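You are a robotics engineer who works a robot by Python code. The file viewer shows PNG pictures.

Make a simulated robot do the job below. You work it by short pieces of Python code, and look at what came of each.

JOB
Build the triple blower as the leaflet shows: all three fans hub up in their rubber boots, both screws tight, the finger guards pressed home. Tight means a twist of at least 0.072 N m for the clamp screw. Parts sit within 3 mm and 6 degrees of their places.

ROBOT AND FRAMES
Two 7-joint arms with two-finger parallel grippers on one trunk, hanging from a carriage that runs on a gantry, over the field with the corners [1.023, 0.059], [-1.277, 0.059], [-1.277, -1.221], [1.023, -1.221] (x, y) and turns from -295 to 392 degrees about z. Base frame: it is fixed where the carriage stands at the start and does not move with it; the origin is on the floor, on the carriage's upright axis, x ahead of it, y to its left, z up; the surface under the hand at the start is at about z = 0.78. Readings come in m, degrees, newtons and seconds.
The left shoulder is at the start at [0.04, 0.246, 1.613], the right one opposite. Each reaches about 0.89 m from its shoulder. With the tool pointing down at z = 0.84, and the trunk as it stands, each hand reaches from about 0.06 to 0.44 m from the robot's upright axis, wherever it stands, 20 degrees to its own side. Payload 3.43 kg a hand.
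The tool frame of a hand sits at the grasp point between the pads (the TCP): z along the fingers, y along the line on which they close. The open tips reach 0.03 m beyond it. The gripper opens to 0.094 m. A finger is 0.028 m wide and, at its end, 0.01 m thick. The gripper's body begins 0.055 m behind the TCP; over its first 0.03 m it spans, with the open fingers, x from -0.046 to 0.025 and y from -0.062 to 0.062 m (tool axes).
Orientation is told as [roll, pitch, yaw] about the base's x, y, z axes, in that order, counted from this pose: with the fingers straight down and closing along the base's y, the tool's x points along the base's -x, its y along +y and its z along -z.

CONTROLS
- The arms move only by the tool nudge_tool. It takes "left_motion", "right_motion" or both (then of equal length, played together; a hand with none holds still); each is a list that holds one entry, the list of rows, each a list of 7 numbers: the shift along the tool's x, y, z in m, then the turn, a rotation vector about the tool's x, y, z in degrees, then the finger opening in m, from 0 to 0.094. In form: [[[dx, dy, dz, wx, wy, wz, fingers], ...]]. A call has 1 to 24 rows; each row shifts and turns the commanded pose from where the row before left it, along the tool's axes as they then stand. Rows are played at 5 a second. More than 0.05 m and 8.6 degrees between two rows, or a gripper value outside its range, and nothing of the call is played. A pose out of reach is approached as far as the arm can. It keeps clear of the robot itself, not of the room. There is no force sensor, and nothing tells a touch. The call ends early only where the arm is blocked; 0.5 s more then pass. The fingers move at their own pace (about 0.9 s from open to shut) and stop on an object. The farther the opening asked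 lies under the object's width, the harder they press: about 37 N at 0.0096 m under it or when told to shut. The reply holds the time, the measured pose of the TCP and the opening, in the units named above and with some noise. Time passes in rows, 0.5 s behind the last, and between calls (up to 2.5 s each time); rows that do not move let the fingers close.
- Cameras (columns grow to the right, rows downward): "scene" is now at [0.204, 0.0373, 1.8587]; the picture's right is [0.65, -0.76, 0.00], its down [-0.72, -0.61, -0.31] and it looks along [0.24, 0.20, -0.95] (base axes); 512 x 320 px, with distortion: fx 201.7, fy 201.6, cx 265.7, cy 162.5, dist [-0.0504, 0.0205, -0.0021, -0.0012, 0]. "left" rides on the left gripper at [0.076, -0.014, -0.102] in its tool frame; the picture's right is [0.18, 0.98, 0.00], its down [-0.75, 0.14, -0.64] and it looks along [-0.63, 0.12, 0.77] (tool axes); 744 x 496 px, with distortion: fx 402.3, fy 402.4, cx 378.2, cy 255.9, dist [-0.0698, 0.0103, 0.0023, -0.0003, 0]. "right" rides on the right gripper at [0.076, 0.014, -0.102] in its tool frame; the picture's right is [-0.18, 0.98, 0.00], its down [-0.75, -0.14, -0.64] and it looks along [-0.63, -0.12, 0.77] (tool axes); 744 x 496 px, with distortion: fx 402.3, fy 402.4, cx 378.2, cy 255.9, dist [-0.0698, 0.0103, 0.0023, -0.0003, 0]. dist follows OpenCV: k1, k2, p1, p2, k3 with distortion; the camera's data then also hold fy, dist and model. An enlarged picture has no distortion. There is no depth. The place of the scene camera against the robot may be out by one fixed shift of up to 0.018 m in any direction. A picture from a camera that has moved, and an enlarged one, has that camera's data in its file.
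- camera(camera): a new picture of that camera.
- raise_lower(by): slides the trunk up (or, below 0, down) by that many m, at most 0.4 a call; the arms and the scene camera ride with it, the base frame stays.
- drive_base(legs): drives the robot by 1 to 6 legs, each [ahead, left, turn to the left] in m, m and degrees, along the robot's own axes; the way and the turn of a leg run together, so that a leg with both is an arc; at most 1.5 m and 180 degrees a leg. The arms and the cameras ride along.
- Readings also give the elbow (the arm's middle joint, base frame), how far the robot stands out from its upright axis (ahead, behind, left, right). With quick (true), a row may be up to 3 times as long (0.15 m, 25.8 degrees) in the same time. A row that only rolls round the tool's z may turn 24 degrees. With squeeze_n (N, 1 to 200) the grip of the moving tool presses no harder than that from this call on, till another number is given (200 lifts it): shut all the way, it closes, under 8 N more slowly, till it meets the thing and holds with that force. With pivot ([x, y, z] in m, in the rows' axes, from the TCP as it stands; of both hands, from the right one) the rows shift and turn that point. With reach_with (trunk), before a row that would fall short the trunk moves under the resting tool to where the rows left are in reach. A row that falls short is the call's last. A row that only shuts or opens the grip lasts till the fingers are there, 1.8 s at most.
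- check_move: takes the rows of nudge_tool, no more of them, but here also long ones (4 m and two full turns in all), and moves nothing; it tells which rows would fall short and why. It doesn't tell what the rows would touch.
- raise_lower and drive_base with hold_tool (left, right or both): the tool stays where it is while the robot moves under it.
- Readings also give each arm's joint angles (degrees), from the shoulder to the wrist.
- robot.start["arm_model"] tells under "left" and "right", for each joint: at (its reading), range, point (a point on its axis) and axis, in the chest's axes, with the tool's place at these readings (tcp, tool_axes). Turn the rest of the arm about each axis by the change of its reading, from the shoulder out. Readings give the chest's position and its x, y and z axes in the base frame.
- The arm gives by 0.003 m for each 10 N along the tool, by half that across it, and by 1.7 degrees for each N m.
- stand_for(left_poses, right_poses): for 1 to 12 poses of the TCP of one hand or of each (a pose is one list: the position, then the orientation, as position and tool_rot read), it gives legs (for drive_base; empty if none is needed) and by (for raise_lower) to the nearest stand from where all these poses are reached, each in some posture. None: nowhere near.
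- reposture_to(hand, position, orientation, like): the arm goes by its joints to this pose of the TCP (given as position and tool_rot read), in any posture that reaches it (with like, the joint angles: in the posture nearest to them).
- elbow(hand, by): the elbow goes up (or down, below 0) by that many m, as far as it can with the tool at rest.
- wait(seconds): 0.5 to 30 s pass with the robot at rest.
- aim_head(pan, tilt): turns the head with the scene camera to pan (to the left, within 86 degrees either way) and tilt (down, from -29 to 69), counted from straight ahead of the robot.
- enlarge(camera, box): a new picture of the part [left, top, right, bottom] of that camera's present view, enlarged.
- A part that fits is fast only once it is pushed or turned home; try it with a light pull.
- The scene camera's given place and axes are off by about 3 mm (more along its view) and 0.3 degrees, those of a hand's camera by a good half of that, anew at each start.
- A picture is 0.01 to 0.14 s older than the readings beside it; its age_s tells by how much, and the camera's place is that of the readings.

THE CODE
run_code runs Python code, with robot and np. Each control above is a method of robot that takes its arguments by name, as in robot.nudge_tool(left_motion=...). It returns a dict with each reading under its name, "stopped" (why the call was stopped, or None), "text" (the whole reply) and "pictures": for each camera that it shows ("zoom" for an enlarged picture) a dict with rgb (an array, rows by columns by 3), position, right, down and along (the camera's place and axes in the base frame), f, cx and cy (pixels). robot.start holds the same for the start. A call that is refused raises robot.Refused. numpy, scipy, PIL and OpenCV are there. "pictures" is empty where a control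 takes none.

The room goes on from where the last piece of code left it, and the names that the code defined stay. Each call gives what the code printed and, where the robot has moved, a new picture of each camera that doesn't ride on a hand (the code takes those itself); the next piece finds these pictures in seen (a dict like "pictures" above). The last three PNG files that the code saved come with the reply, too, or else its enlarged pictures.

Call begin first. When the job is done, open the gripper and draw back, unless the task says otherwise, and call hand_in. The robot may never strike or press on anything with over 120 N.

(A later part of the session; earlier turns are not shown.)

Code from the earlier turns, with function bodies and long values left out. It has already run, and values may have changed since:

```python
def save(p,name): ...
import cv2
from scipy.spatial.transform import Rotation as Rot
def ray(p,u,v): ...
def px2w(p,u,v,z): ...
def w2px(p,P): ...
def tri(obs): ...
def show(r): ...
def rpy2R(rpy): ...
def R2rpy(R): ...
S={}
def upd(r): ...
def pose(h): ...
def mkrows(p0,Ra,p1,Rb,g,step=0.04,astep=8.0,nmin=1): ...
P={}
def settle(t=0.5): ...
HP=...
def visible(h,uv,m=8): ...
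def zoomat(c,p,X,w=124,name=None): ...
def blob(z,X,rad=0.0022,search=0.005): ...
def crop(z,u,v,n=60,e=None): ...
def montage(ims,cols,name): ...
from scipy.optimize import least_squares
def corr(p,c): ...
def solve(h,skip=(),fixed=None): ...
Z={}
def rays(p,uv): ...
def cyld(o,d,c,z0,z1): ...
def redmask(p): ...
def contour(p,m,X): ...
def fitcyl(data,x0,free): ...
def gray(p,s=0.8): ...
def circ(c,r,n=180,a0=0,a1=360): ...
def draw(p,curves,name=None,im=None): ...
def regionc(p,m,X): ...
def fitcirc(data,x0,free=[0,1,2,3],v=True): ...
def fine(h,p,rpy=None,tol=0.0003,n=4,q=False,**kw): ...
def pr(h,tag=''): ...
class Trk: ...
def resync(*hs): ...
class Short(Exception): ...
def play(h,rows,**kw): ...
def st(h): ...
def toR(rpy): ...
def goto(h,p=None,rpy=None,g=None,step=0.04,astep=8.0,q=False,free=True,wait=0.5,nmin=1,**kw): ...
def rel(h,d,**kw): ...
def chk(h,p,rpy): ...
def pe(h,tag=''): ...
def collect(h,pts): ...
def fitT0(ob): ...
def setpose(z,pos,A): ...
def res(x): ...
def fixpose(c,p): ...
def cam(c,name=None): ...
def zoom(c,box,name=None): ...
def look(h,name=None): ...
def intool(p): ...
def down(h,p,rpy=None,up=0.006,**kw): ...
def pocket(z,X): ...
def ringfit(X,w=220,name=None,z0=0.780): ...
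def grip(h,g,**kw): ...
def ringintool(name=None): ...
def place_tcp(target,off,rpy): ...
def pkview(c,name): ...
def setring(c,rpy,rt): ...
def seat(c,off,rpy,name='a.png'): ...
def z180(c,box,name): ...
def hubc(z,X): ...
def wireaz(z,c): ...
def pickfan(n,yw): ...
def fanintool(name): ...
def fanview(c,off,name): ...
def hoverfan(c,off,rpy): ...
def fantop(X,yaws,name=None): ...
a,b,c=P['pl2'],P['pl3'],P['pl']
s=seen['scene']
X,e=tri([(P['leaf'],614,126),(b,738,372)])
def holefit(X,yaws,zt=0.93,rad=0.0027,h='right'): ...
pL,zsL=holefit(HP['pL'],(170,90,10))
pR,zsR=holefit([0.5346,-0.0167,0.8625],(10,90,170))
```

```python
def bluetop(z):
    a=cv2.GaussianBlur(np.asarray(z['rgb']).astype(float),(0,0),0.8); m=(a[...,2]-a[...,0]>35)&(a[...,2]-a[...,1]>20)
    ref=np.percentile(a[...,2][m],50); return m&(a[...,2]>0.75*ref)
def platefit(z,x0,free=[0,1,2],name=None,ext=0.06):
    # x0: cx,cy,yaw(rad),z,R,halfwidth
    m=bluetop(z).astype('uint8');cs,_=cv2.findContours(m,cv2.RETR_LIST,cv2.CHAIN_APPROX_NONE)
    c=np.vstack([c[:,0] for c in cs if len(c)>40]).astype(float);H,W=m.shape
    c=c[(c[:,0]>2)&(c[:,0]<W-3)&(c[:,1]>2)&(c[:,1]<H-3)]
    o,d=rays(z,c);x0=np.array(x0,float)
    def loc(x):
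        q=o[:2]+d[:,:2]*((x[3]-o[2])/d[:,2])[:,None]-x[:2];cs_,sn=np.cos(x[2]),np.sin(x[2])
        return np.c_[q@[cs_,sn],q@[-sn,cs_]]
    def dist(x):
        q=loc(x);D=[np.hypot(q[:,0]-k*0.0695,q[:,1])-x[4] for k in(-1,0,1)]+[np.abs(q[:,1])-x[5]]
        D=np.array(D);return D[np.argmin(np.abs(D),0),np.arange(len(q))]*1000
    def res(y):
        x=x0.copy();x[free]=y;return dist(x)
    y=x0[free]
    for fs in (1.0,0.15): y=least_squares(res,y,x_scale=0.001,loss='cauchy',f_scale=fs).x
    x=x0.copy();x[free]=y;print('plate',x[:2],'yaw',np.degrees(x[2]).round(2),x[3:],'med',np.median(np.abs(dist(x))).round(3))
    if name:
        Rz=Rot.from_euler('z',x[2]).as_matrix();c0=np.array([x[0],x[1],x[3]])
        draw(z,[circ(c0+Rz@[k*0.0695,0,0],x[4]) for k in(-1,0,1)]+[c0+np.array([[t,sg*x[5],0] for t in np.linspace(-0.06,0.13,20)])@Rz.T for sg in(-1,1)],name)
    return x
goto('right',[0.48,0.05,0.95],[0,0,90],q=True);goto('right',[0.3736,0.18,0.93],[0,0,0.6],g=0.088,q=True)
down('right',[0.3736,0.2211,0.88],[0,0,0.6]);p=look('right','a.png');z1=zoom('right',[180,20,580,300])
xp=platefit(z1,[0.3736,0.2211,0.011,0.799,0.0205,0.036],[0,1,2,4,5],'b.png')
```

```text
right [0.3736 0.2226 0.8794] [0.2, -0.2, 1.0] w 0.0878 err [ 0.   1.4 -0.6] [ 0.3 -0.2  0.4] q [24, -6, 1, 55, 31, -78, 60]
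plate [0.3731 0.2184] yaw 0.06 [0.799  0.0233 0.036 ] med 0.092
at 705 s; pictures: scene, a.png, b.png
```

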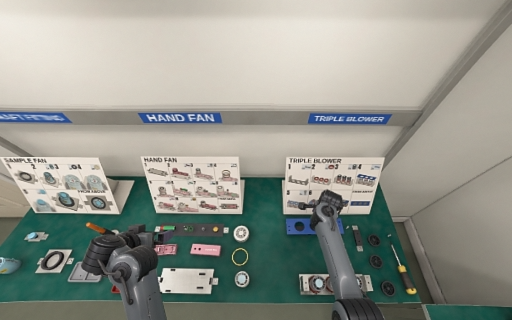

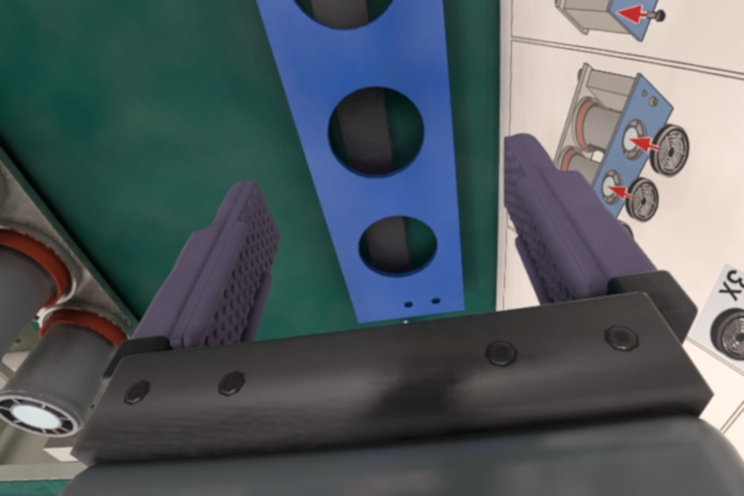

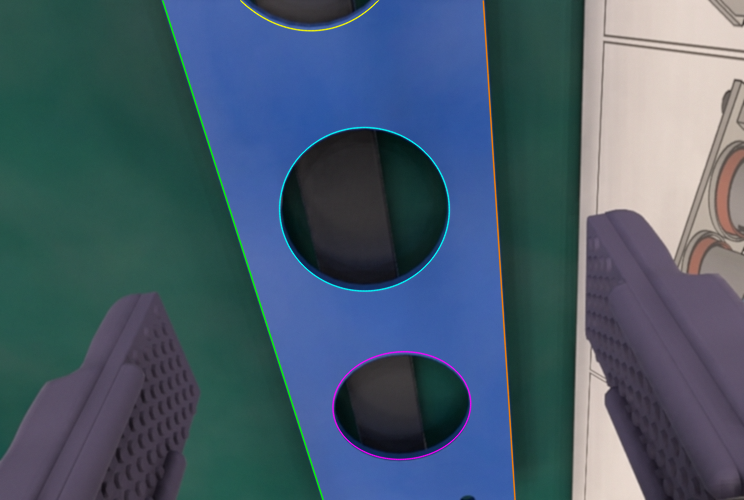

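```python
down('right',[0.3731,0.2186,0.838],[0,0,0.3]);z2=zoom('right',[160,30,600,330])
xp=platefit(z2,xp,[0,1,2,4,5],'a.png')
goto('right',[xp[0],xp[1],0.816],[0,0,np.degrees(xp[2])],step=0.003)
grip('right',0.0,squeeze_n=30)
rel('right',[0,0,0.012],step=0.003,q=True);p=look('right','b.png')
rel('right',[0,-0.02,0.06],step=0.01)
def plateintool(name):
    z=intool(zoom('right',[160,30,600,330]))
    return platefit(z,[0,0,0,0.017,0.0233,0.036],[0,1,2,3],name)
pt=plateintool('c.png')
```

```text
right [0.3738 0.2196 0.8375] [0.2, -0.2, 0.4] w 0.0878 err [ 0.6  0.9 -0.5] [ 0.2 -0.2  0.1] q [27, -7, 6, 44, 26, -68, 62]
plate [0.3731 0.2185] yaw 0.22 [0.799  0.0232 0.0359] med 0.109
right [0.3724 0.2182 0.8176] [0.2, -0.2, 0.4] w 0.0878 err [-0.6 -0.3  1.5] [ 0.2 -0.2  0.2] q [30, -7, 8, 36, 24, -63, 64]
right [0.3724 0.2182 0.8177] [0.2, -0.2, 0.4] w 0.072 err [-0.6 -0.3  1.6] [ 0.2 -0.2  0.2] q [30, -7, 8, 36, 24, -63, 64]
right [0.3728 0.1994 0.8874] [0.2, -0.2, 0.4] w 0.072 err [-0.2  0.9 -0.7] [ 0.2 -0.2  0.2] q [19, -5, -2, 64, 32, -82, 61]
plate [ 0.0011 -0.0002] yaw 0.09 [0.0176 0.0233 0.036 ] med 0.299
at 716 s; pictures: scene, a.png, b.png, c.png
```

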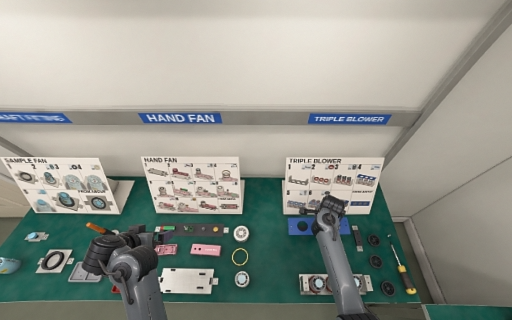

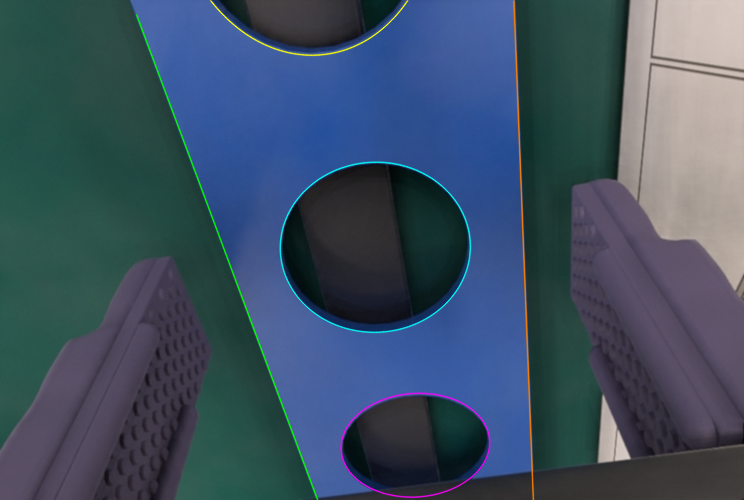

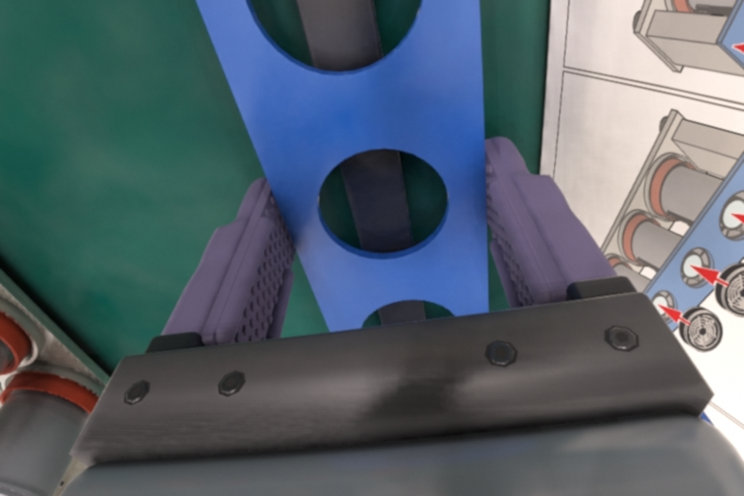

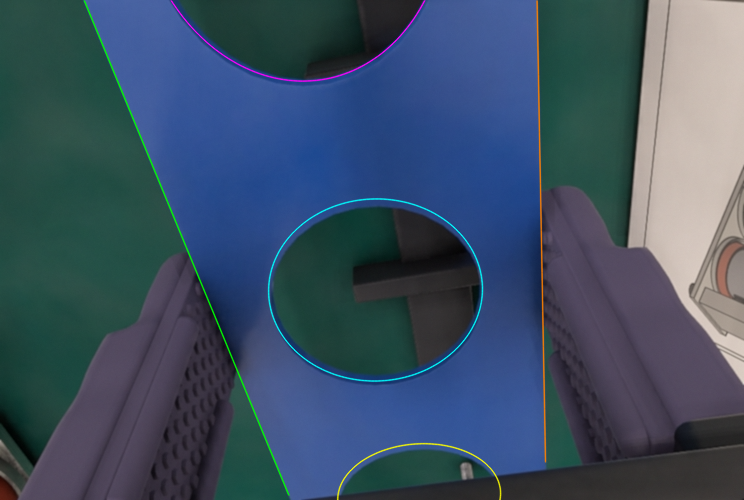

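```python
def plateintool(name):
    z=intool(zoom('right',[160,0,600,310]))
    a=cv2.GaussianBlur(np.asarray(z['rgb']).astype(float),(0,0),0.8); m=((a[...,2]-a[...,1]>14)&(a[...,2]-a[...,0]>28)).astype('uint8')
    cs,_=cv2.findContours(m,cv2.RETR_LIST,cv2.CHAIN_APPROX_NONE)
    c=np.vstack([c[:,0] for c in cs if len(c)>40]).astype(float);H,W=m.shape
    c=c[(c[:,0]>2)&(c[:,0]<W-3)&(c[:,1]>2)&(c[:,1]<H-25)]
    o,d=rays(z,c)
    def fr(x): return Rot.from_euler('zy',[x[3],x[4]]).as_matrix()
    def dist(x):
        R=fr(x);oo=R.T@(o-x[:3]);dd=d@R
        q0=oo[:2]+dd[:,:2]*((0-oo[2])/dd[:,2])[:,None];q1=oo[:2]+dd[:,:2]*((x[5]-oo[2])/dd[:,2])[:,None]
        D=[np.maximum(np.hypot(q0[:,0]-k*0.0695,q0[:,1]),np.hypot(q1[:,0]-k*0.0695,q1[:,1]))-x[6] for k in(-1,0,1)]+[np.abs(q0[:,1])-0.036]
        D=np.array(D);return D[np.argmin(np.abs(D),0),np.arange(len(q0))]*1000
    x=np.array([0,0,0.017,0,0,0.003,0.0232])
    for fs in (1.0,0.15): x=least_squares(dist,x,x_scale=0.001,loss='cauchy',f_scale=fs).x
    print(x[:3],'yaw,pitch',np.degrees(x[3:5]),x[5:],np.median(np.abs(dist(x))))
    R=fr(x);draw(z,[x[:3]+circ([k*0.0695,0,0],x[6])@R.T for k in(-1,0,1)]+[x[:3]+np.array([[t,sg*0.036,0] for t in np.linspace(-0.06,0.06,20)])@R.T for sg in(-1,1)],name)
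    return x
pt=plateintool('a.png')
goto('right',[0.40,0.10,0.925],[0,0,0],step=0.02)
chk('left',[0.0,0.0,1.0],[0,-20,45]);chk('left',[0.17,-0.03,0.94],[0,-20,0])
```

```text
[ 0.0002 -0.0002  0.0173] yaw,pitch [0.0784 0.2456] [0.0029 0.0227] 0.06393833785702831
right [0.3985 0.1002 0.9254] [0.3, -0.2, -0.1] w 0.072 err [-1.4  0.2  0.4] [ 0.3 -0.2 -0.1] q [1, 3, -8, 93, 40, -94, 59]
every row is in reach
left hand would fall short: row 1, 2, 3, 4, 5 (row 1: the arm would meet the robot's body; short by 0.008 m and 2.0 degrees; another posture of the arm reaches the last pose; with reach_with the robot looks for a place from which the rows are in reach)
at 718 s; pictures: scene, a.png
```

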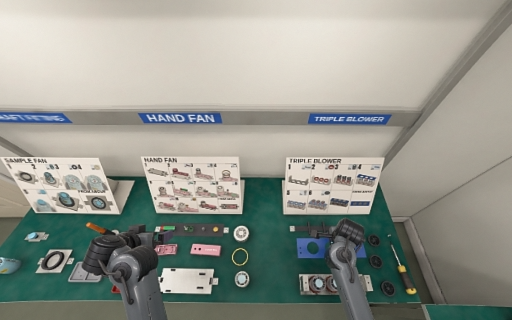

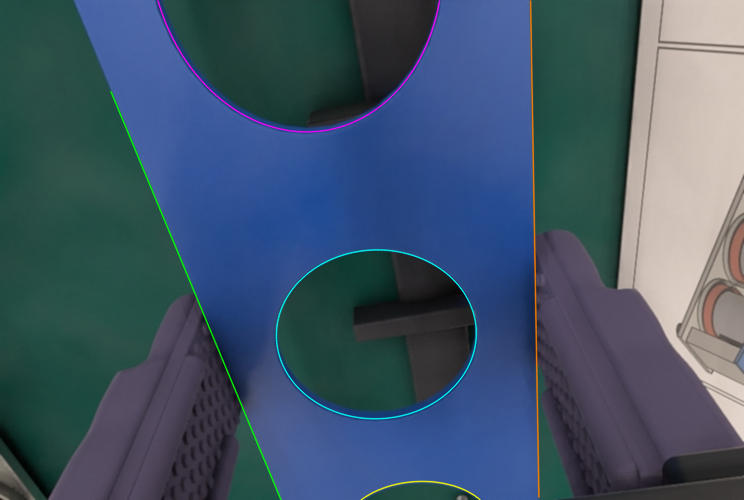

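```python
chk('left',[-0.05,0.08,1.0],[0,-20,60])
goto('left',[-0.05,0.08,1.0],[0,-20,60])
chk('left',[0.17,-0.016,0.93],[0,-25,0])
```

```text
every row is in reach
left [-0.0496  0.0801  0.998 ] [0.0, -19.8, 59.9] w 0.0941 err [ 0.3  0.1 -0.7] [-0.1 -0.1 -0.1] q [-10, -10, -6, 115, 46, -87, -74]
left hand would fall short: row 1, 2, 3, 4 (row 1: the arm would meet the robot's body; short by 0.061 m and 16.0 degrees; another posture of the arm reaches the last pose; with reach_with the robot looks for a place from which the rows are in reach)
at 720 s; pictures: scene
```

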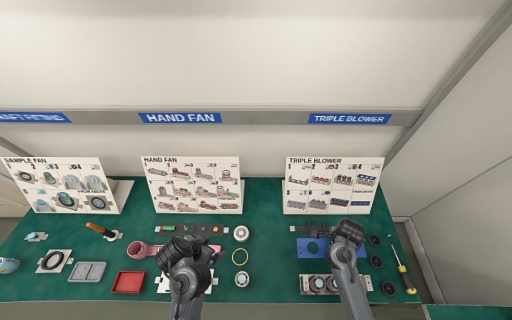

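```python
r=upd(robot.elbow(hand='left',by=0.06));print(S['left_elbow'],r['stopped']);resync('left');st('left')
chk('left',[0.17,-0.016,0.93],[0,-25,0])
```

```text
[-0.0403, -0.3138, 1.1295] None
left [-0.0495  0.08    0.998 ] [0.0, -19.8, 59.9] w 0.0941 err [0. 0. 0.] [0. 0. 0.] q [-10, -10, -6, 115, 46, -87, -74]
left hand would fall short: row 1, 2, 3, 4 (row 1: the arm would meet the robot's body; short by 0.061 m and 16.0 degrees; another posture of the arm reaches the last pose; with reach_with the robot looks for a place from which the rows are in reach)
at 722 s; pictures: scene
```

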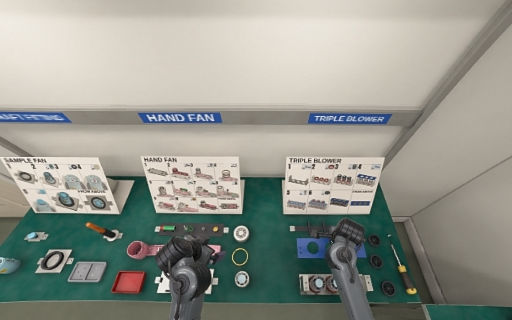

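```python
AM=robot.start['arm_model']
def fk(h,q):
    m=AM[h];R=np.eye(3);t=np.zeros(3);pts=[]
    for i in range(7):
        a=np.array(m['axis'][i]);a=a/np.linalg.norm(a);p=np.array(m['point'][i])
        pts.append(R@p+t)
        Ri=Rot.from_rotvec(a*np.radians(q[i]-m['at'][i])).as_matrix()
        t=t+R@(p-Ri@p);R=R@Ri
    C=np.array(S['chest axes']).T;c=np.array(S['chest position'])
    return c+C@(R@np.array(m['tcp'])+t),C@R@np.array(m['tool_axes']).T,np.array([c+C@p for p in pts])
def ik(h,p,rpy,j2,q0=None):
    Rb=toR(rpy);rg=np.array(AM[h]['range'])
    def res(q):
        pp,R,_=fk(h,q);return np.r_[(pp-p)*1000,np.degrees(Rot.from_matrix(R@Rb.T).as_rotvec())*3,(q[1]-j2)*0.1]
    q0=np.array(S[h+'_joint angles'] if q0 is None else q0,float)
    s=least_squares(res,np.clip(q0,rg[:,0]+1,rg[:,1]-1),bounds=(rg[:,0],rg[:,1]));return s.x.round(0),round(float(np.abs(s.fun[:6]).max()),2)
print(fk('left',S['left_joint angles'])[0],fk('right',S['right_joint angles'])[0])
for j2 in (0,10,20,30):
    print(j2,ik('left',[-0.05,0.08,1.0],[0,-20,60],j2,[0,20,-30,110,0,-85,0]),ik('left',[0.17,-0.016,0.93],[0,-25,0],j2,[0,20,-30,110,0,-85,0]))
```

```text
[-0.0486  0.0783  0.9979] [0.3992 0.0998 0.9251]
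0 (array([  -3.,   -7.,  -12.,  110.,   84.,  -89., -103.]), 0.08) (array([ -3.,   0., -22.,  95., -72., -67.,   4.]), 0.0)
10 (array([  -3.,   -6.,  -13.,  110.,   84.,  -89., -103.]), 0.2) (array([  5.,  10., -35.,  95., -70., -57.,  17.]), 0.0)
20 (array([  -3.,   -6.,  -13.,  110.,   84.,  -90., -103.]), 0.32) (array([ 18.,  20., -55.,  97., -63., -45.,  31.]), 0.0)
30 (array([  -3.,   -6.,  -13.,  110.,   84.,  -90., -103.]), 0.43) (array([ 42.,  26., -87.,  99., -49., -31.,  49.]), 0.01)
at 722 s; pictures: none, as the robot has not moved
```

```python
for j2 in (0,10,20): print(j2,ik('left',[0.19,-0.075,0.93],[0,-30,35],j2,[0,20,-30,110,0,-85,0]),ik('left',[0.12,-0.03,1.02],[0,-30,40],j2,[0,20,-30,110,0,-85,0]))
q,_=ik('left',[0.12,-0.03,1.02],[0,-30,40],10,[0,20,-30,110,0,-85,0])
try:
    r=upd(robot.reposture_to(hand='left',position=[0.12,-0.03,1.02],orientation=[0,-30,40],like=[float(x) for x in q]));print(r['stopped'])
except robot.Refused as e: print(e)
resync('left');st('left');st('right');chk('left',[0.19,-0.075,0.93],[0,-30,35])
```

```text
0 (array([-29.,   0., -36., 110.,   7., -58., -33.]), 0.0) (array([-28.,   0., -22., 126., -19., -74., -13.]), 0.0)
10 (array([-21.,  10., -44., 110.,   2., -59., -15.]), 0.0) (array([-20.,  10., -25., 126., -40., -71.,  18.]), 0.0)
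20 (array([ -8.,  20., -56., 110.,  -3., -59.,   8.]), 0.0) (array([-10.,  20., -33., 125., -49., -68.,  40.]), 0.0)
None
left [ 0.1198 -0.0299  1.0199] [0.0, -30.1, 40.2] w 0.0941 err [0. 0. 0.] [0. 0. 0.] q [-20, 10, -25, 125, -39, -71, 17]
right [0.3985 0.1001 0.9253] [0.3, -0.2, -0.1] w 0.072 err [-1.4  0.1  0.3] [ 0.3 -0.2 -0.1] q [1, 3, -8, 93, 40, -94, 59]
every row is in reach
at 725 s; pictures: scene
```

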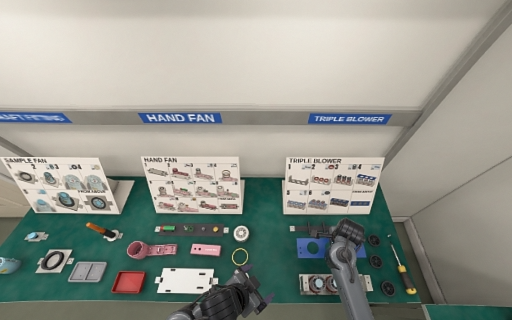

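```python
goto('left',[0.19,-0.075,0.93],[0,-30,35])
BC=np.array([0.4164,-0.0160,0.862]);offp=[0.0002,-0.0002,0.0208];rp=[0,0,-0.19]
goto('right',place_tcp(BC+[0,0,0.04],offp,rp),rp,step=0.02)
goto('right',place_tcp(BC+[0,0,0.012],offp,rp),rp,step=0.004)
pl=look('left','a.png');zl=zoomat('left',pl,pL+[0,-0.01,0.005],150,'b.png')
zr=zoom('right',[160,0,600,310])
draw(zr,[circ([0.4156,-0.0163,0.861],0.0134),circ([0.3469,-0.0157,0.861],0.0134)],'c.png');
```

```text
left [ 0.19   -0.076   0.9292] [0.1, -30.0, 34.9] w 0.0941 err [ 0.1 -0.4 -0.4] [ 0.1 -0.   0. ] q [-7, 20, -57, 110, -3, -59, 8]
right [ 0.4169 -0.0164  0.9224] [0.3, -0.2, -0.1] w 0.072 err [ 0.3 -0.6 -0.3] [ 0.3 -0.2  0.1] q [-18, 4, -6, 111, 42, -92, 55]
right [ 0.418  -0.0159  0.8936] [0.3, -0.2, -0.1] w 0.072 err [ 1.2 -0.1 -1.1] [ 0.3 -0.2  0.1] q [-18, -1, -2, 106, 40, -87, 52]
at 731 s; pictures: scene, a.png, b.png, c.png
```

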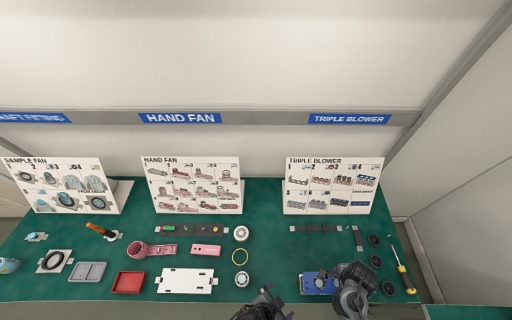

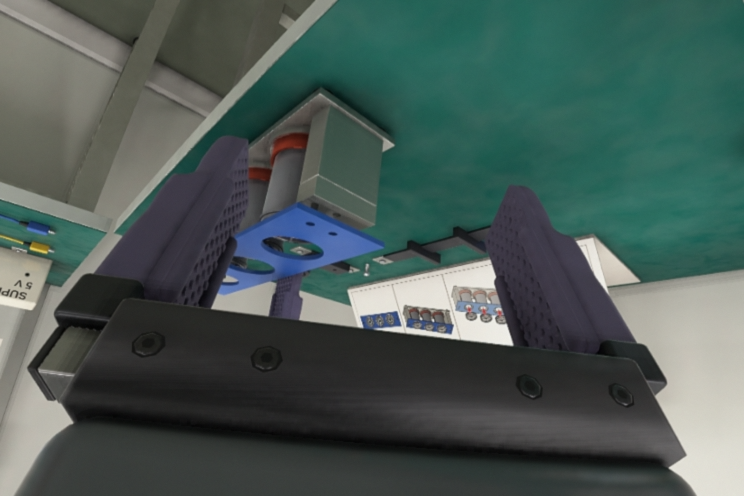

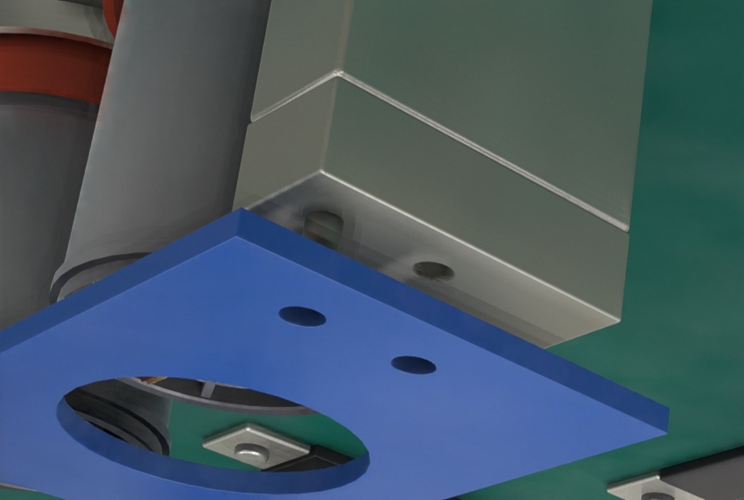

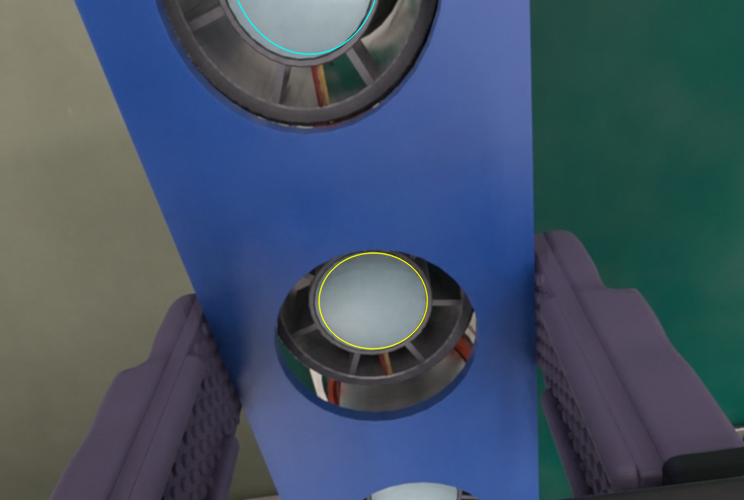

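```python
a=px2w(zl,433.5,270.5,0.862);b=px2w(zl,413.5,365,0.8775);c=px2w(zl,302.5,316.5,0.8775);print(a,b,c,(b-a)*1000,zl['position'])
goto('right',place_tcp(BC+[0,0,0.0078],offp,rp),rp,step=0.001,free=False)
pl=look('left');zl=zoomat('left',pl,pL+[0,-0.005,0.005],124,'b.png')
zr=zoom('right',[160,0,600,310])
draw(zr,[circ([0.4156,-0.0163,0.861],0.0134),circ([0.3469,-0.0157,0.861],0.0134)],'c.png');
```

```text
[ 0.3041 -0.0123  0.862 ] [ 0.3024 -0.0146  0.8775] [ 0.3023 -0.0327  0.8775] [-1.7583 -2.2826 15.5   ] [ 0.1021 -0.1542  0.9802]
right [ 0.4165 -0.0151  0.8897] [0.3, -0.2, -0.2] w 0.072 err [-0.1  0.7 -0.9] [ 0.3 -0.2 -0. ] q [-18, -2, -2, 105, 40, -86, 52]
at 733 s; pictures: scene, b.png, c.png
```

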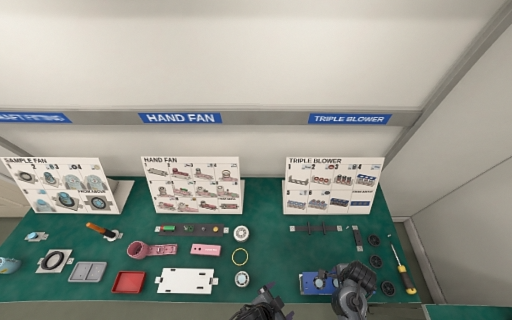

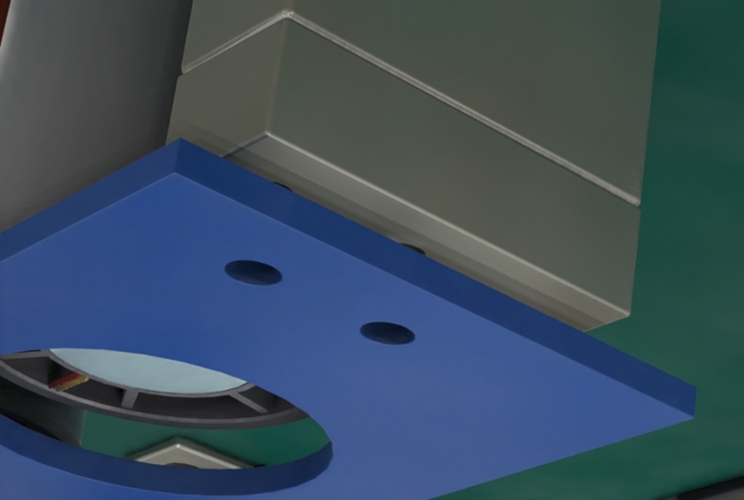

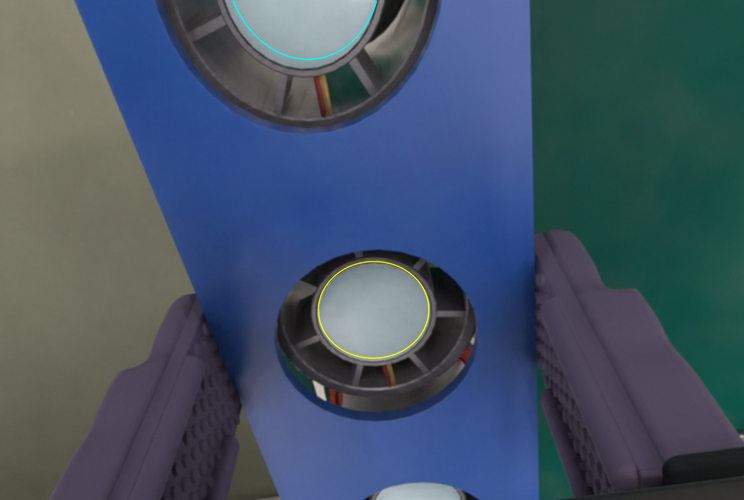

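```python
BC2=BC+[-0.0002,0.0003,0]
goto('right',place_tcp(BC2+[0,0,0.003],offp,rp),rp,step=0.0007,free=False)
pl=look('left');zl=zoomat('left',pl,pL+[0,-0.005,0.005],124,'a.png')
goto('right',place_tcp(BC2+[0,0,-0.0005],offp,rp),rp,step=0.0007,free=False)
pl=look('left');zl=zoomat('left',pl,pL+[0,-0.005,0.005],124,'b.png')
plateintool('c.png');
```

```text
right [ 0.417  -0.0158  0.8864] [0.4, 0.0, -0.1] w 0.072 err [ 0.6 -0.3  0.6] [ 0.4 -0.   0.1] q [-18, -3, -1, 104, 40, -85, 51]
right [ 0.4166 -0.0163  0.8846] [0.2, -0.1, -0.2] w 0.072 err [ 0.2 -0.8  2.3] [ 0.2 -0.1 -0. ] q [-18, -3, -1, 104, 40, -85, 51]
[-0.0001 -0.0001  0.0177] yaw,pitch [0.0796 0.2577] [0.0022 0.0229] 0.08543526287663195
at 737 s; pictures: scene, a.png, b.png, c.png
```

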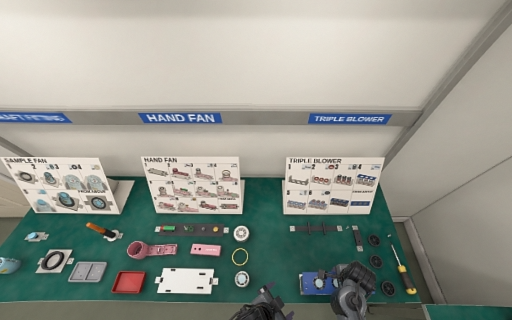

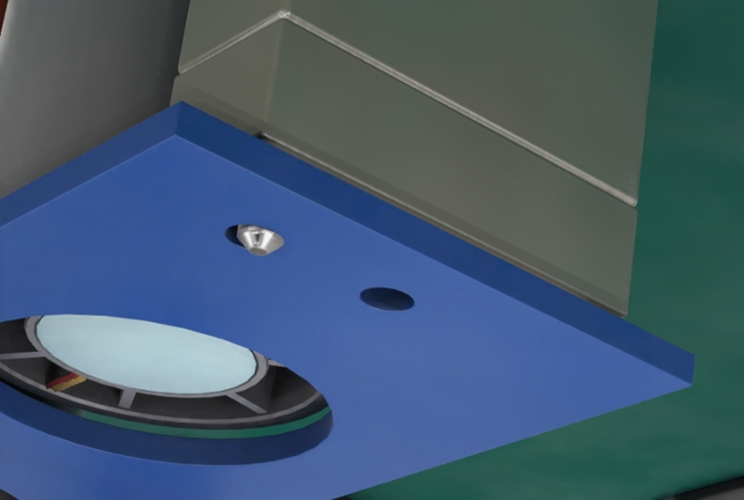

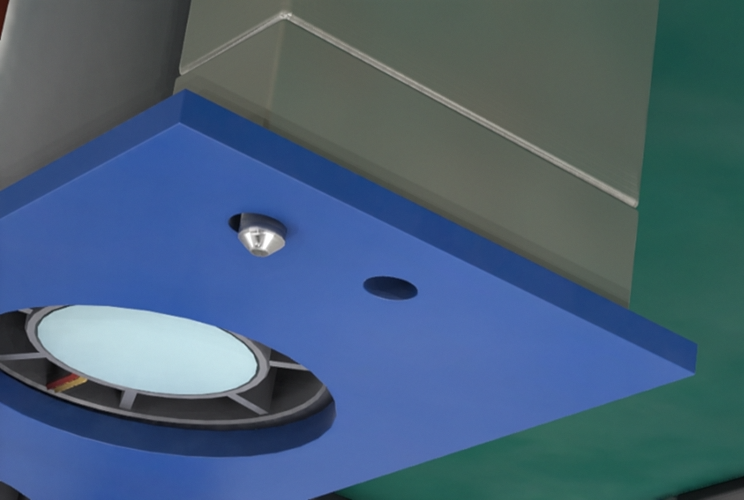

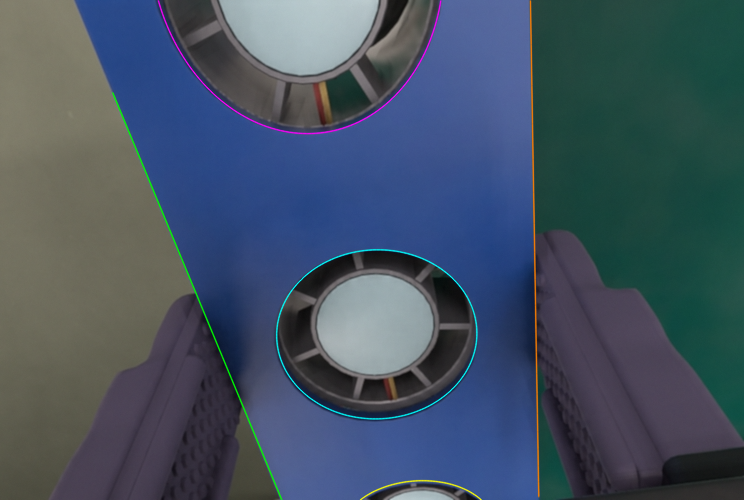

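```python
rel('right',[0,0.0003,0.0005],free=False,q=True);grip('right',0.09)
pl=look('left');zl=zoomat('left',pl,pL+[0,-0.005,0.005],124,'a.png')
rel('right',[0,0,0.06],step=0.01)
goto('right',[0.5344,-0.0166,0.945],[0,0,45],q=True);down('right',[0.5344,-0.025,0.94],[0,0,90]);p=look('right');zoomat('right',p,pR+[0,0.008,0.003],150,'b.png')
goto('left',[0.10,-0.06,1.0],[0,-30,45])
down('right',[0.2984,-0.025,0.94],[0,0,90]);p=look('right');zoomat('right',p,pL+[0,-0.008,0.003],150,'c.png');
```

```text
right [ 0.417  -0.0159  0.8827] [0.2, 0.0, -0.3] w 0.0898 err [ 0.6 -0.7 -0.1] [ 0.2 -0.  -0.1] q [-17, -4, 0, 104, 39, -85, 50]
right [ 0.4179 -0.0154  0.9428] [0.2, 0.0, -0.3] w 0.0898 err [ 1.4 -0.3 -0.1] [ 0.2 -0.  -0.1] q [-18, 7, -8, 114, 43, -96, 58]
right [ 0.5342 -0.0258  0.9401] [0.1, -0.2, 89.9] w 0.0898 err [-0.2 -0.7  0.1] [ 0.2  0.1 -0.1] q [-14, -8, 28, 112, 2, -95, -31]
left [ 0.0996 -0.0574  1.0007] [0.0, -30.0, 44.7] w 0.0941 err [-0.3  1.6  0.5] [ 0.  -0.  -0.1] q [-18, 27, -38, 128, -17, -65, 20]
right [ 0.299  -0.0268  0.9415] [0.0, -0.2, 89.9] w 0.0898 err [ 0.5 -1.6  1.6] [ 0.2  0.  -0.1] q [-19, 8, -20, 115, 9, -94, 14]
at 752 s; pictures: scene, a.png, b.png, c.png
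```

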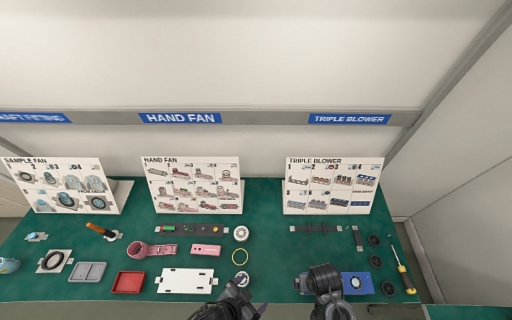

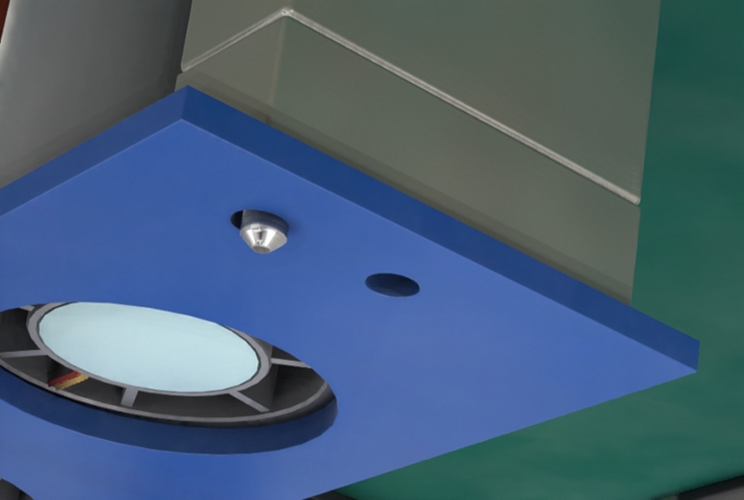

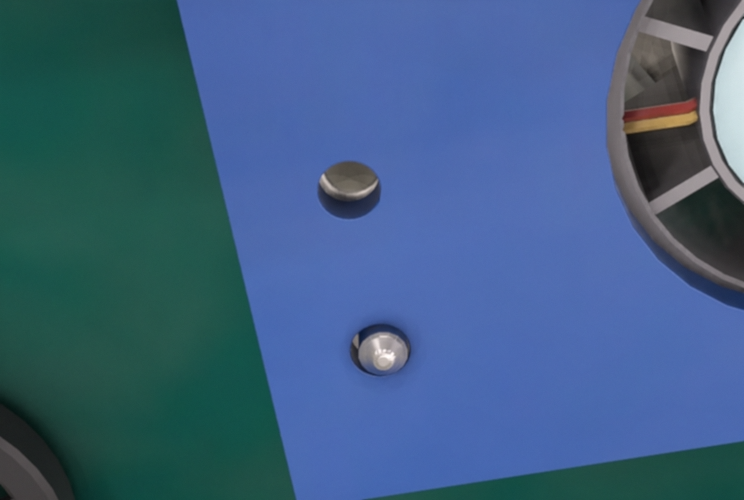

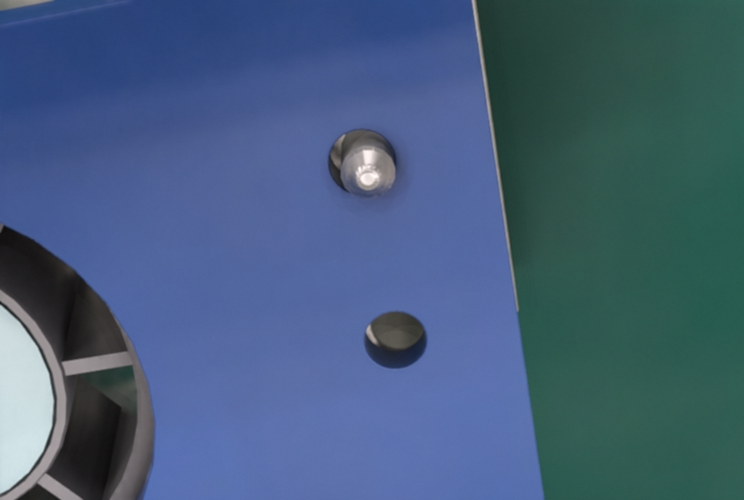

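```python
chk('left',[-0.06,0.03,1.02],[0,-30,70]);goto('left',[-0.06,0.03,1.02],[0,-30,70])
goto('right',[0.36,0.03,0.95],[0,0,90],q=True)
r=upd(robot.drive_base(legs=[[0.0,-0.118,0]])); resync(); print(S['chest position'],S['robot x, y, heading']);st('right');st('left')
for q_ in ([0.55,0.12,0.94],[0.62,0.05,0.94],[0.40,0.08,0.94]): goto('right',q_,[0,0,90],q=True)
def bluehole(z,X):
    a=cv2.GaussianBlur(np.asarray(z['rgb']).astype(float),(0,0),1.0);u,v=w2px(z,X)[0];s=z['f']/np.linalg.norm(X-z['position'])
    yy,xx=np.mgrid[:a.shape[0],:a.shape[1]];rr=np.hypot(xx-u,yy-v)/s
    ref=np.median(a[(rr>0.0055)&(rr<0.008)],0)
    m=((np.linalg.norm(a-ref,axis=2)>0.28*np.linalg.norm(ref))&(rr<0.0065)).astype('uint8')
    m=cv2.morphologyEx(m,cv2.MORPH_CLOSE,np.ones((7,7)))
    cs,_=cv2.findContours(m,cv2.RETR_EXTERNAL,cv2.CHAIN_APPROX_NONE);return max(cs,key=cv2.contourArea)[:,0].astype(float)
def bholefit(X,yaws,zt=0.935,h='right'):
    ob=[];X=np.array(X)
    for yw in yaws:
        goto(h,[X[0],X[1],zt+0.008],[0,0,yw],q=True);goto(h,[X[0],X[1],zt],q=True,step=0.003)
        p=look(h);z=zoomat(h,p,X,124);ob.append((z,bluehole(z,X)))
    c=fitcirc(ob,list(X)+[0.003]);return c,[crop(dict(rgb=draw(z,[circ(c[:3],c[3])])),*w2px(z,c[:3])[0],n=80) for z,_ in ob]
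hR,i1=bholefit([0.5347,-0.0163,0.8655],(170,90,10))
hL,i2=bholefit([0.2987,-0.0158,0.8655],(10,90,170))
montage(i1+i2,3,'m.png');st('right')
```

```text
every row is in reach
left [-0.0566  0.029   1.0204] [0.0, -30.2, 69.9] w 0.0941 err [ 2.5 -0.9  0. ] [ 0.1 -0.1 -0. ] q [-22, 18, -2, 127, -51, -64, 46]
[0.2588, -0.3257, 1.4616] [0.2604, -0.3261, 90.2]
right [0.4781 0.0304 0.9502] [0.0, -0.2, 89.9] w 0.0898 err [0. 0. 0.] [0. 0. 0.] q [-13, 2, -7, 110, 6, -97, 1]
left [0.0595 0.0303 1.0192] [0.0, -30.2, 69.8] w 0.0941 err [0. 0. 0.] [0. 0. 0.] q [-22, 18, -2, 127, -51, -64, 46]
[ 0.5355 -0.0157  0.8661  0.003 ] med 0.061
[ 0.2995 -0.0156  0.8681  0.003 ] med 0.095
right [ 0.2987 -0.0159  0.9336] [0.1, 0.0, 169.7] w 0.0898 err [ 0.  -0.1 -1.3] [-0.1  0.1 -0.3] q [-9, 2, -28, 103, -28, -96, -23]
at 789 s; pictures: scene, m.png
```

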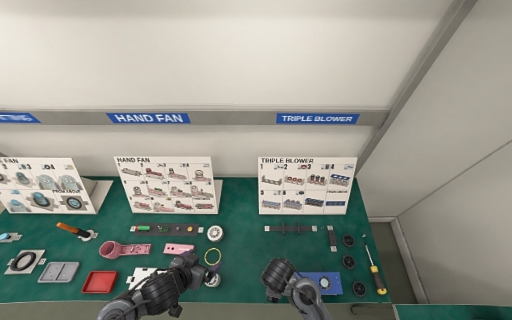

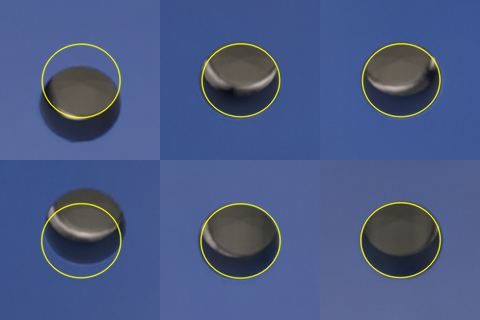

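```python
goto('right',[0.34,-0.03,0.95],[0,0,90],q=True)
goto('right',[0.33,-0.065,0.925],[0,-30,90]);p=look('right');z=zoomat('right',p,[0.2987,-0.033,0.867],124);i1=np.asarray(z['rgb'])[::-1,::-1]
goto('right',[0.5344,-0.03,0.925],[0,-30,90]);p=look('right');z=zoomat('right',p,[0.5347,0.0015,0.867],124);i2=np.asarray(z['rgb'])[::-1,::-1]
montage([i1[100:400,172:572],i2[100:400,172:572]],2,'m.png')
goto('right',[0.53,0.15,0.93],[0,-30,90],q=True)
goto('right',[0.5296,0.17,0.86],[0,-30,90]);p=look('right','a.png');Z['s1a']=zoomat('right',p,[0.5296,0.2177,0.79],124,'b.png')
```

```text
right [ 0.3309 -0.0647  0.9239] [0.2, -29.8, 89.6] w 0.0898 err [ 0.9  0.3 -1. ] [-0.2  0.2 -0.3] q [40, 30, -120, 114, 38, -80, 79]
right [ 0.535  -0.03    0.9243] [0.1, -30.0, 89.9] w 0.0898 err [ 0.6 -0.  -0.6] [-0.   0.1 -0.1] q [42, 65, -115, 119, 18, -53, 86]
right [0.5284 0.1702 0.8581] [0.1, -30.0, 89.9] w 0.0898 err [-1.1  0.2 -1.7] [ 0.   0.1 -0.1] q [48, 44, -100, 82, -13, -35, 105]
at 799 s; pictures: scene, m.png, a.png, b.png
```

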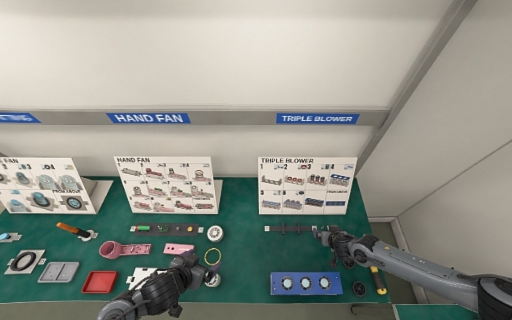

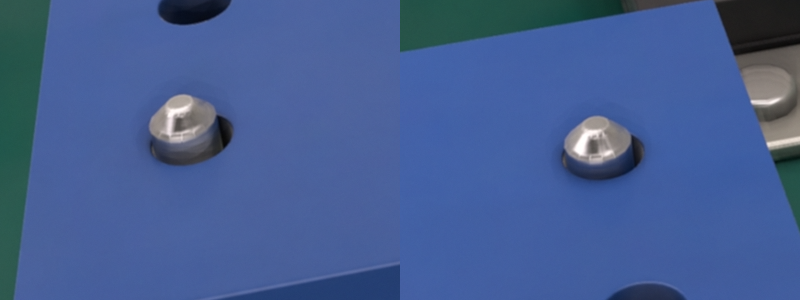

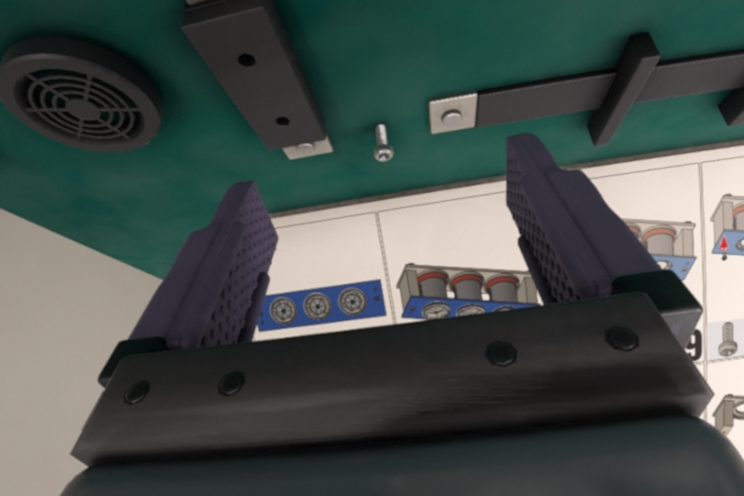

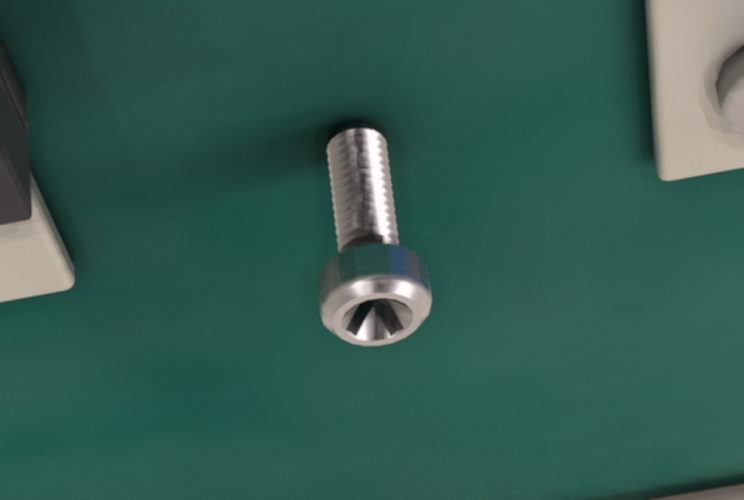

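```python
s=seen['scene'];print('elbow',S['right_elbow'],'floor corner',px2w(s,377,209,0),px2w(s,400,280,0), 'tables',px2w(s,354,177,0.78),px2w(s,389,300,0.78),px2w(s,395,304,0.78))
goto('right',[0.53,0.17,0.92],[0,-15,90],q=True);goto('right',[0.5296,0.20,0.92],[0,0,90]);print(S['right_elbow'])
r=upd(robot.elbow(hand='right',by=-0.15));resync('right');st('right');print(S['right_elbow'])
```

```text
elbow [0.7147, -0.0914, 1.2813] floor corner [1.2747 0.6063 0.    ] [1.2792 0.0345 0.    ] tables [0.744  0.4822 0.78  ] [ 0.7485 -0.0876  0.78  ] [ 0.7678 -0.101   0.78  ]
right [0.53   0.1993 0.9202] [-0.2, -0.2, 90.2] w 0.0898 err [ 0.4 -0.7  0.2] [ 0.2 -0.2  0.2] q [61, 32, -90, 62, -64, -14, 116]
[0.6557, -0.0208, 1.3145]
right [0.5298 0.2012 0.919 ] [-0.2, -0.2, 90.2] w 0.0898 err [0. 0. 0.] [0. 0. 0.] q [24, 10, 2, 62, -64, -81, 58]
[0.56, -0.1189, 1.1722]
at 805 s; pictures: scene
```

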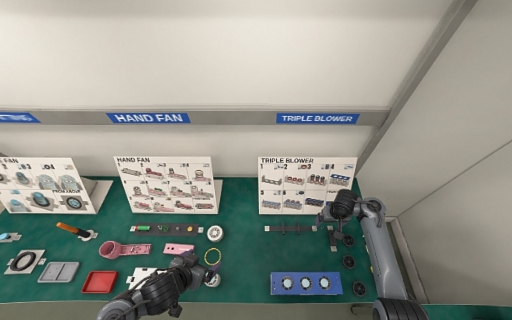

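```python
def wiggle(h,p,rpy=None,**kw):
    p=np.array(p,float)
    goto(h,p+[0,0,0.02],rpy,q=True,**kw);goto(h,p+[0,0,0.006],q=True,step=0.005);goto(h,p,step=0.002)
S1=np.array([0.5296,0.2177,0.796])
goto('right',[0.5296,0.2177,0.90],[0,0,90],g=0.04,q=True)
wiggle('right',[0.5296,0.2177,0.845],[0,0,10]);p=look('right');Z['s1b']=zoomat('right',p,S1-[0,0,0.004],124,'a.png')
goto('right',[0.5296,0.2177,0.87],[0,0,90],q=True)
wiggle('right',[0.5296,0.2177,0.845],[0,0,170]);p=look('right');Z['s1c']=zoomat('right',p,S1-[0,0,0.004],124,'b.png')
```

```text
right [0.5308 0.2165 0.8446] [0.0, 0.0, 10.0] w 0.0399 err [ 0.9 -1.  -0.3] [0.1 0.  0. ] q [24, 4, 0, 50, -14, -73, 92]
right [0.5284 0.2176 0.845 ] [-0.2, -0.3, 169.8] w 0.0399 err [-1.1 -0.1 -0. ] [ 0.2  0.2 -0.1] q [40, 17, -38, 34, -55, -45, -11]
at 822 s; pictures: scene, a.png, b.png
```

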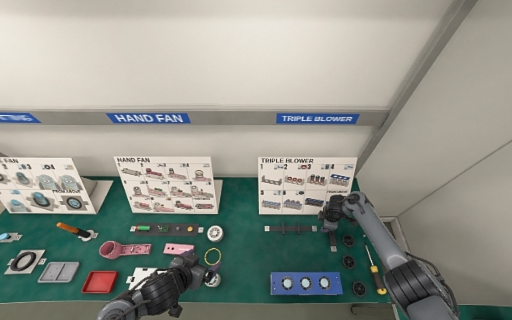

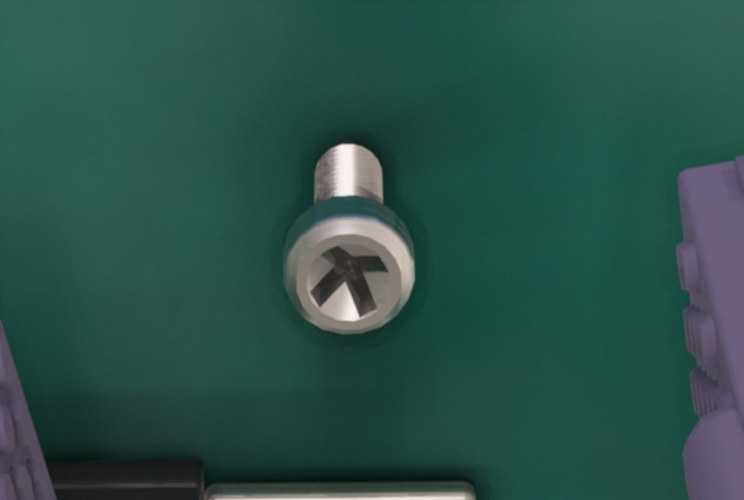

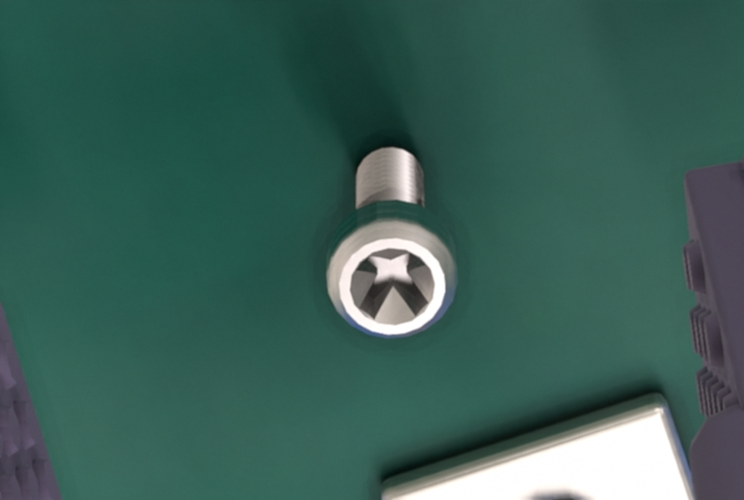

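```python
top,e=tri([(Z['s1b'],348.5,278),(Z['s1c'],392.5,287),(Z['s1a'],376,318)]);print(top,e)
top2,e=tri([(Z['s1b'],348.5,278),(Z['s1c'],392.5,287)]);print(top2,e)
def screwcurves(top,ax=np.array([0,0,-1.]),L=0.016):
    top=np.array(top);return [circ(top,0.0038),circ(top+ax*0.001,0.00475),circ(top+ax*0.0037,0.00475),circ(top+ax*L,0.0023)]
ims=[]
for k,uv in (('s1a',(376,318)),('s1b',(348.5,278)),('s1c',(392.5,287))):
    t=px2w(Z[k],*uv,top2[2]);print(t)
    ims.append(draw(Z[k],screwcurves(t))[90:390,220:520])
montage([cv2.resize(i,None,fx=1.3,fy=1.3) for i in ims],3,'m.png')
```

```text
[0.5294 0.2163 0.7974] [0.0006, 0.0002, 0.0006]
[0.529  0.2163 0.7969] [0.0002, 0.0002]
[0.5301 0.2174 0.7969]
[0.529  0.2161 0.7969]
[0.529  0.2165 0.7969]
at 822 s; pictures: m.png
```

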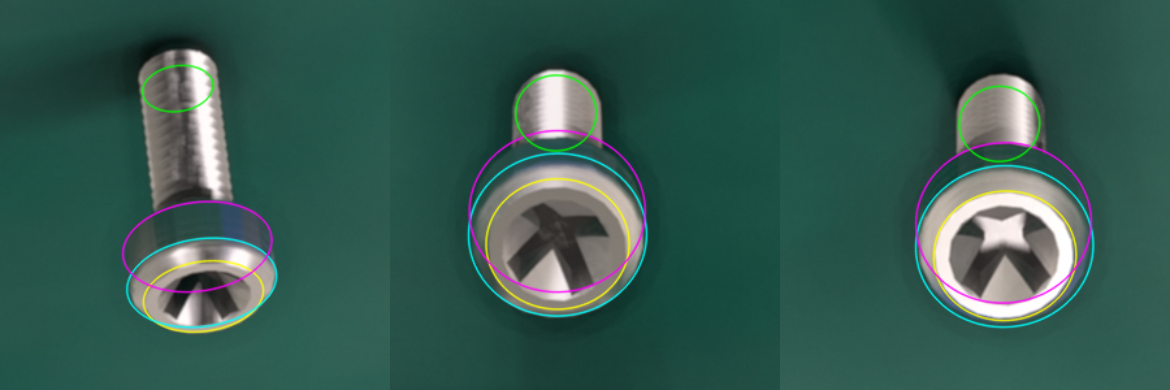

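```python
S1=np.array([0.529,0.2163,0.7972])
goto('right',[0.529,0.2163,0.87],[0,0,90],q=True,g=0.024)
wiggle('right',[0.529,0.2163,0.832],[0,0,10])
def sview(top,name):
    p=look('right');z=zoomat('right',p,np.array(top)-[0,0,0.004],124);draw(z,screwcurves(top,L=0.0175),name);return z
z=sview(S1,'a.png')
```

```text
right [0.5292 0.2162 0.8327] [-0.1, 0.1, 10.4] w 0.0241 err [ 0.2 -0.1  0.6] [-0.1  0.1  0.3] q [25, 5, -1, 46, -14, -71, 92]
at 831 s; pictures: scene, a.png
```

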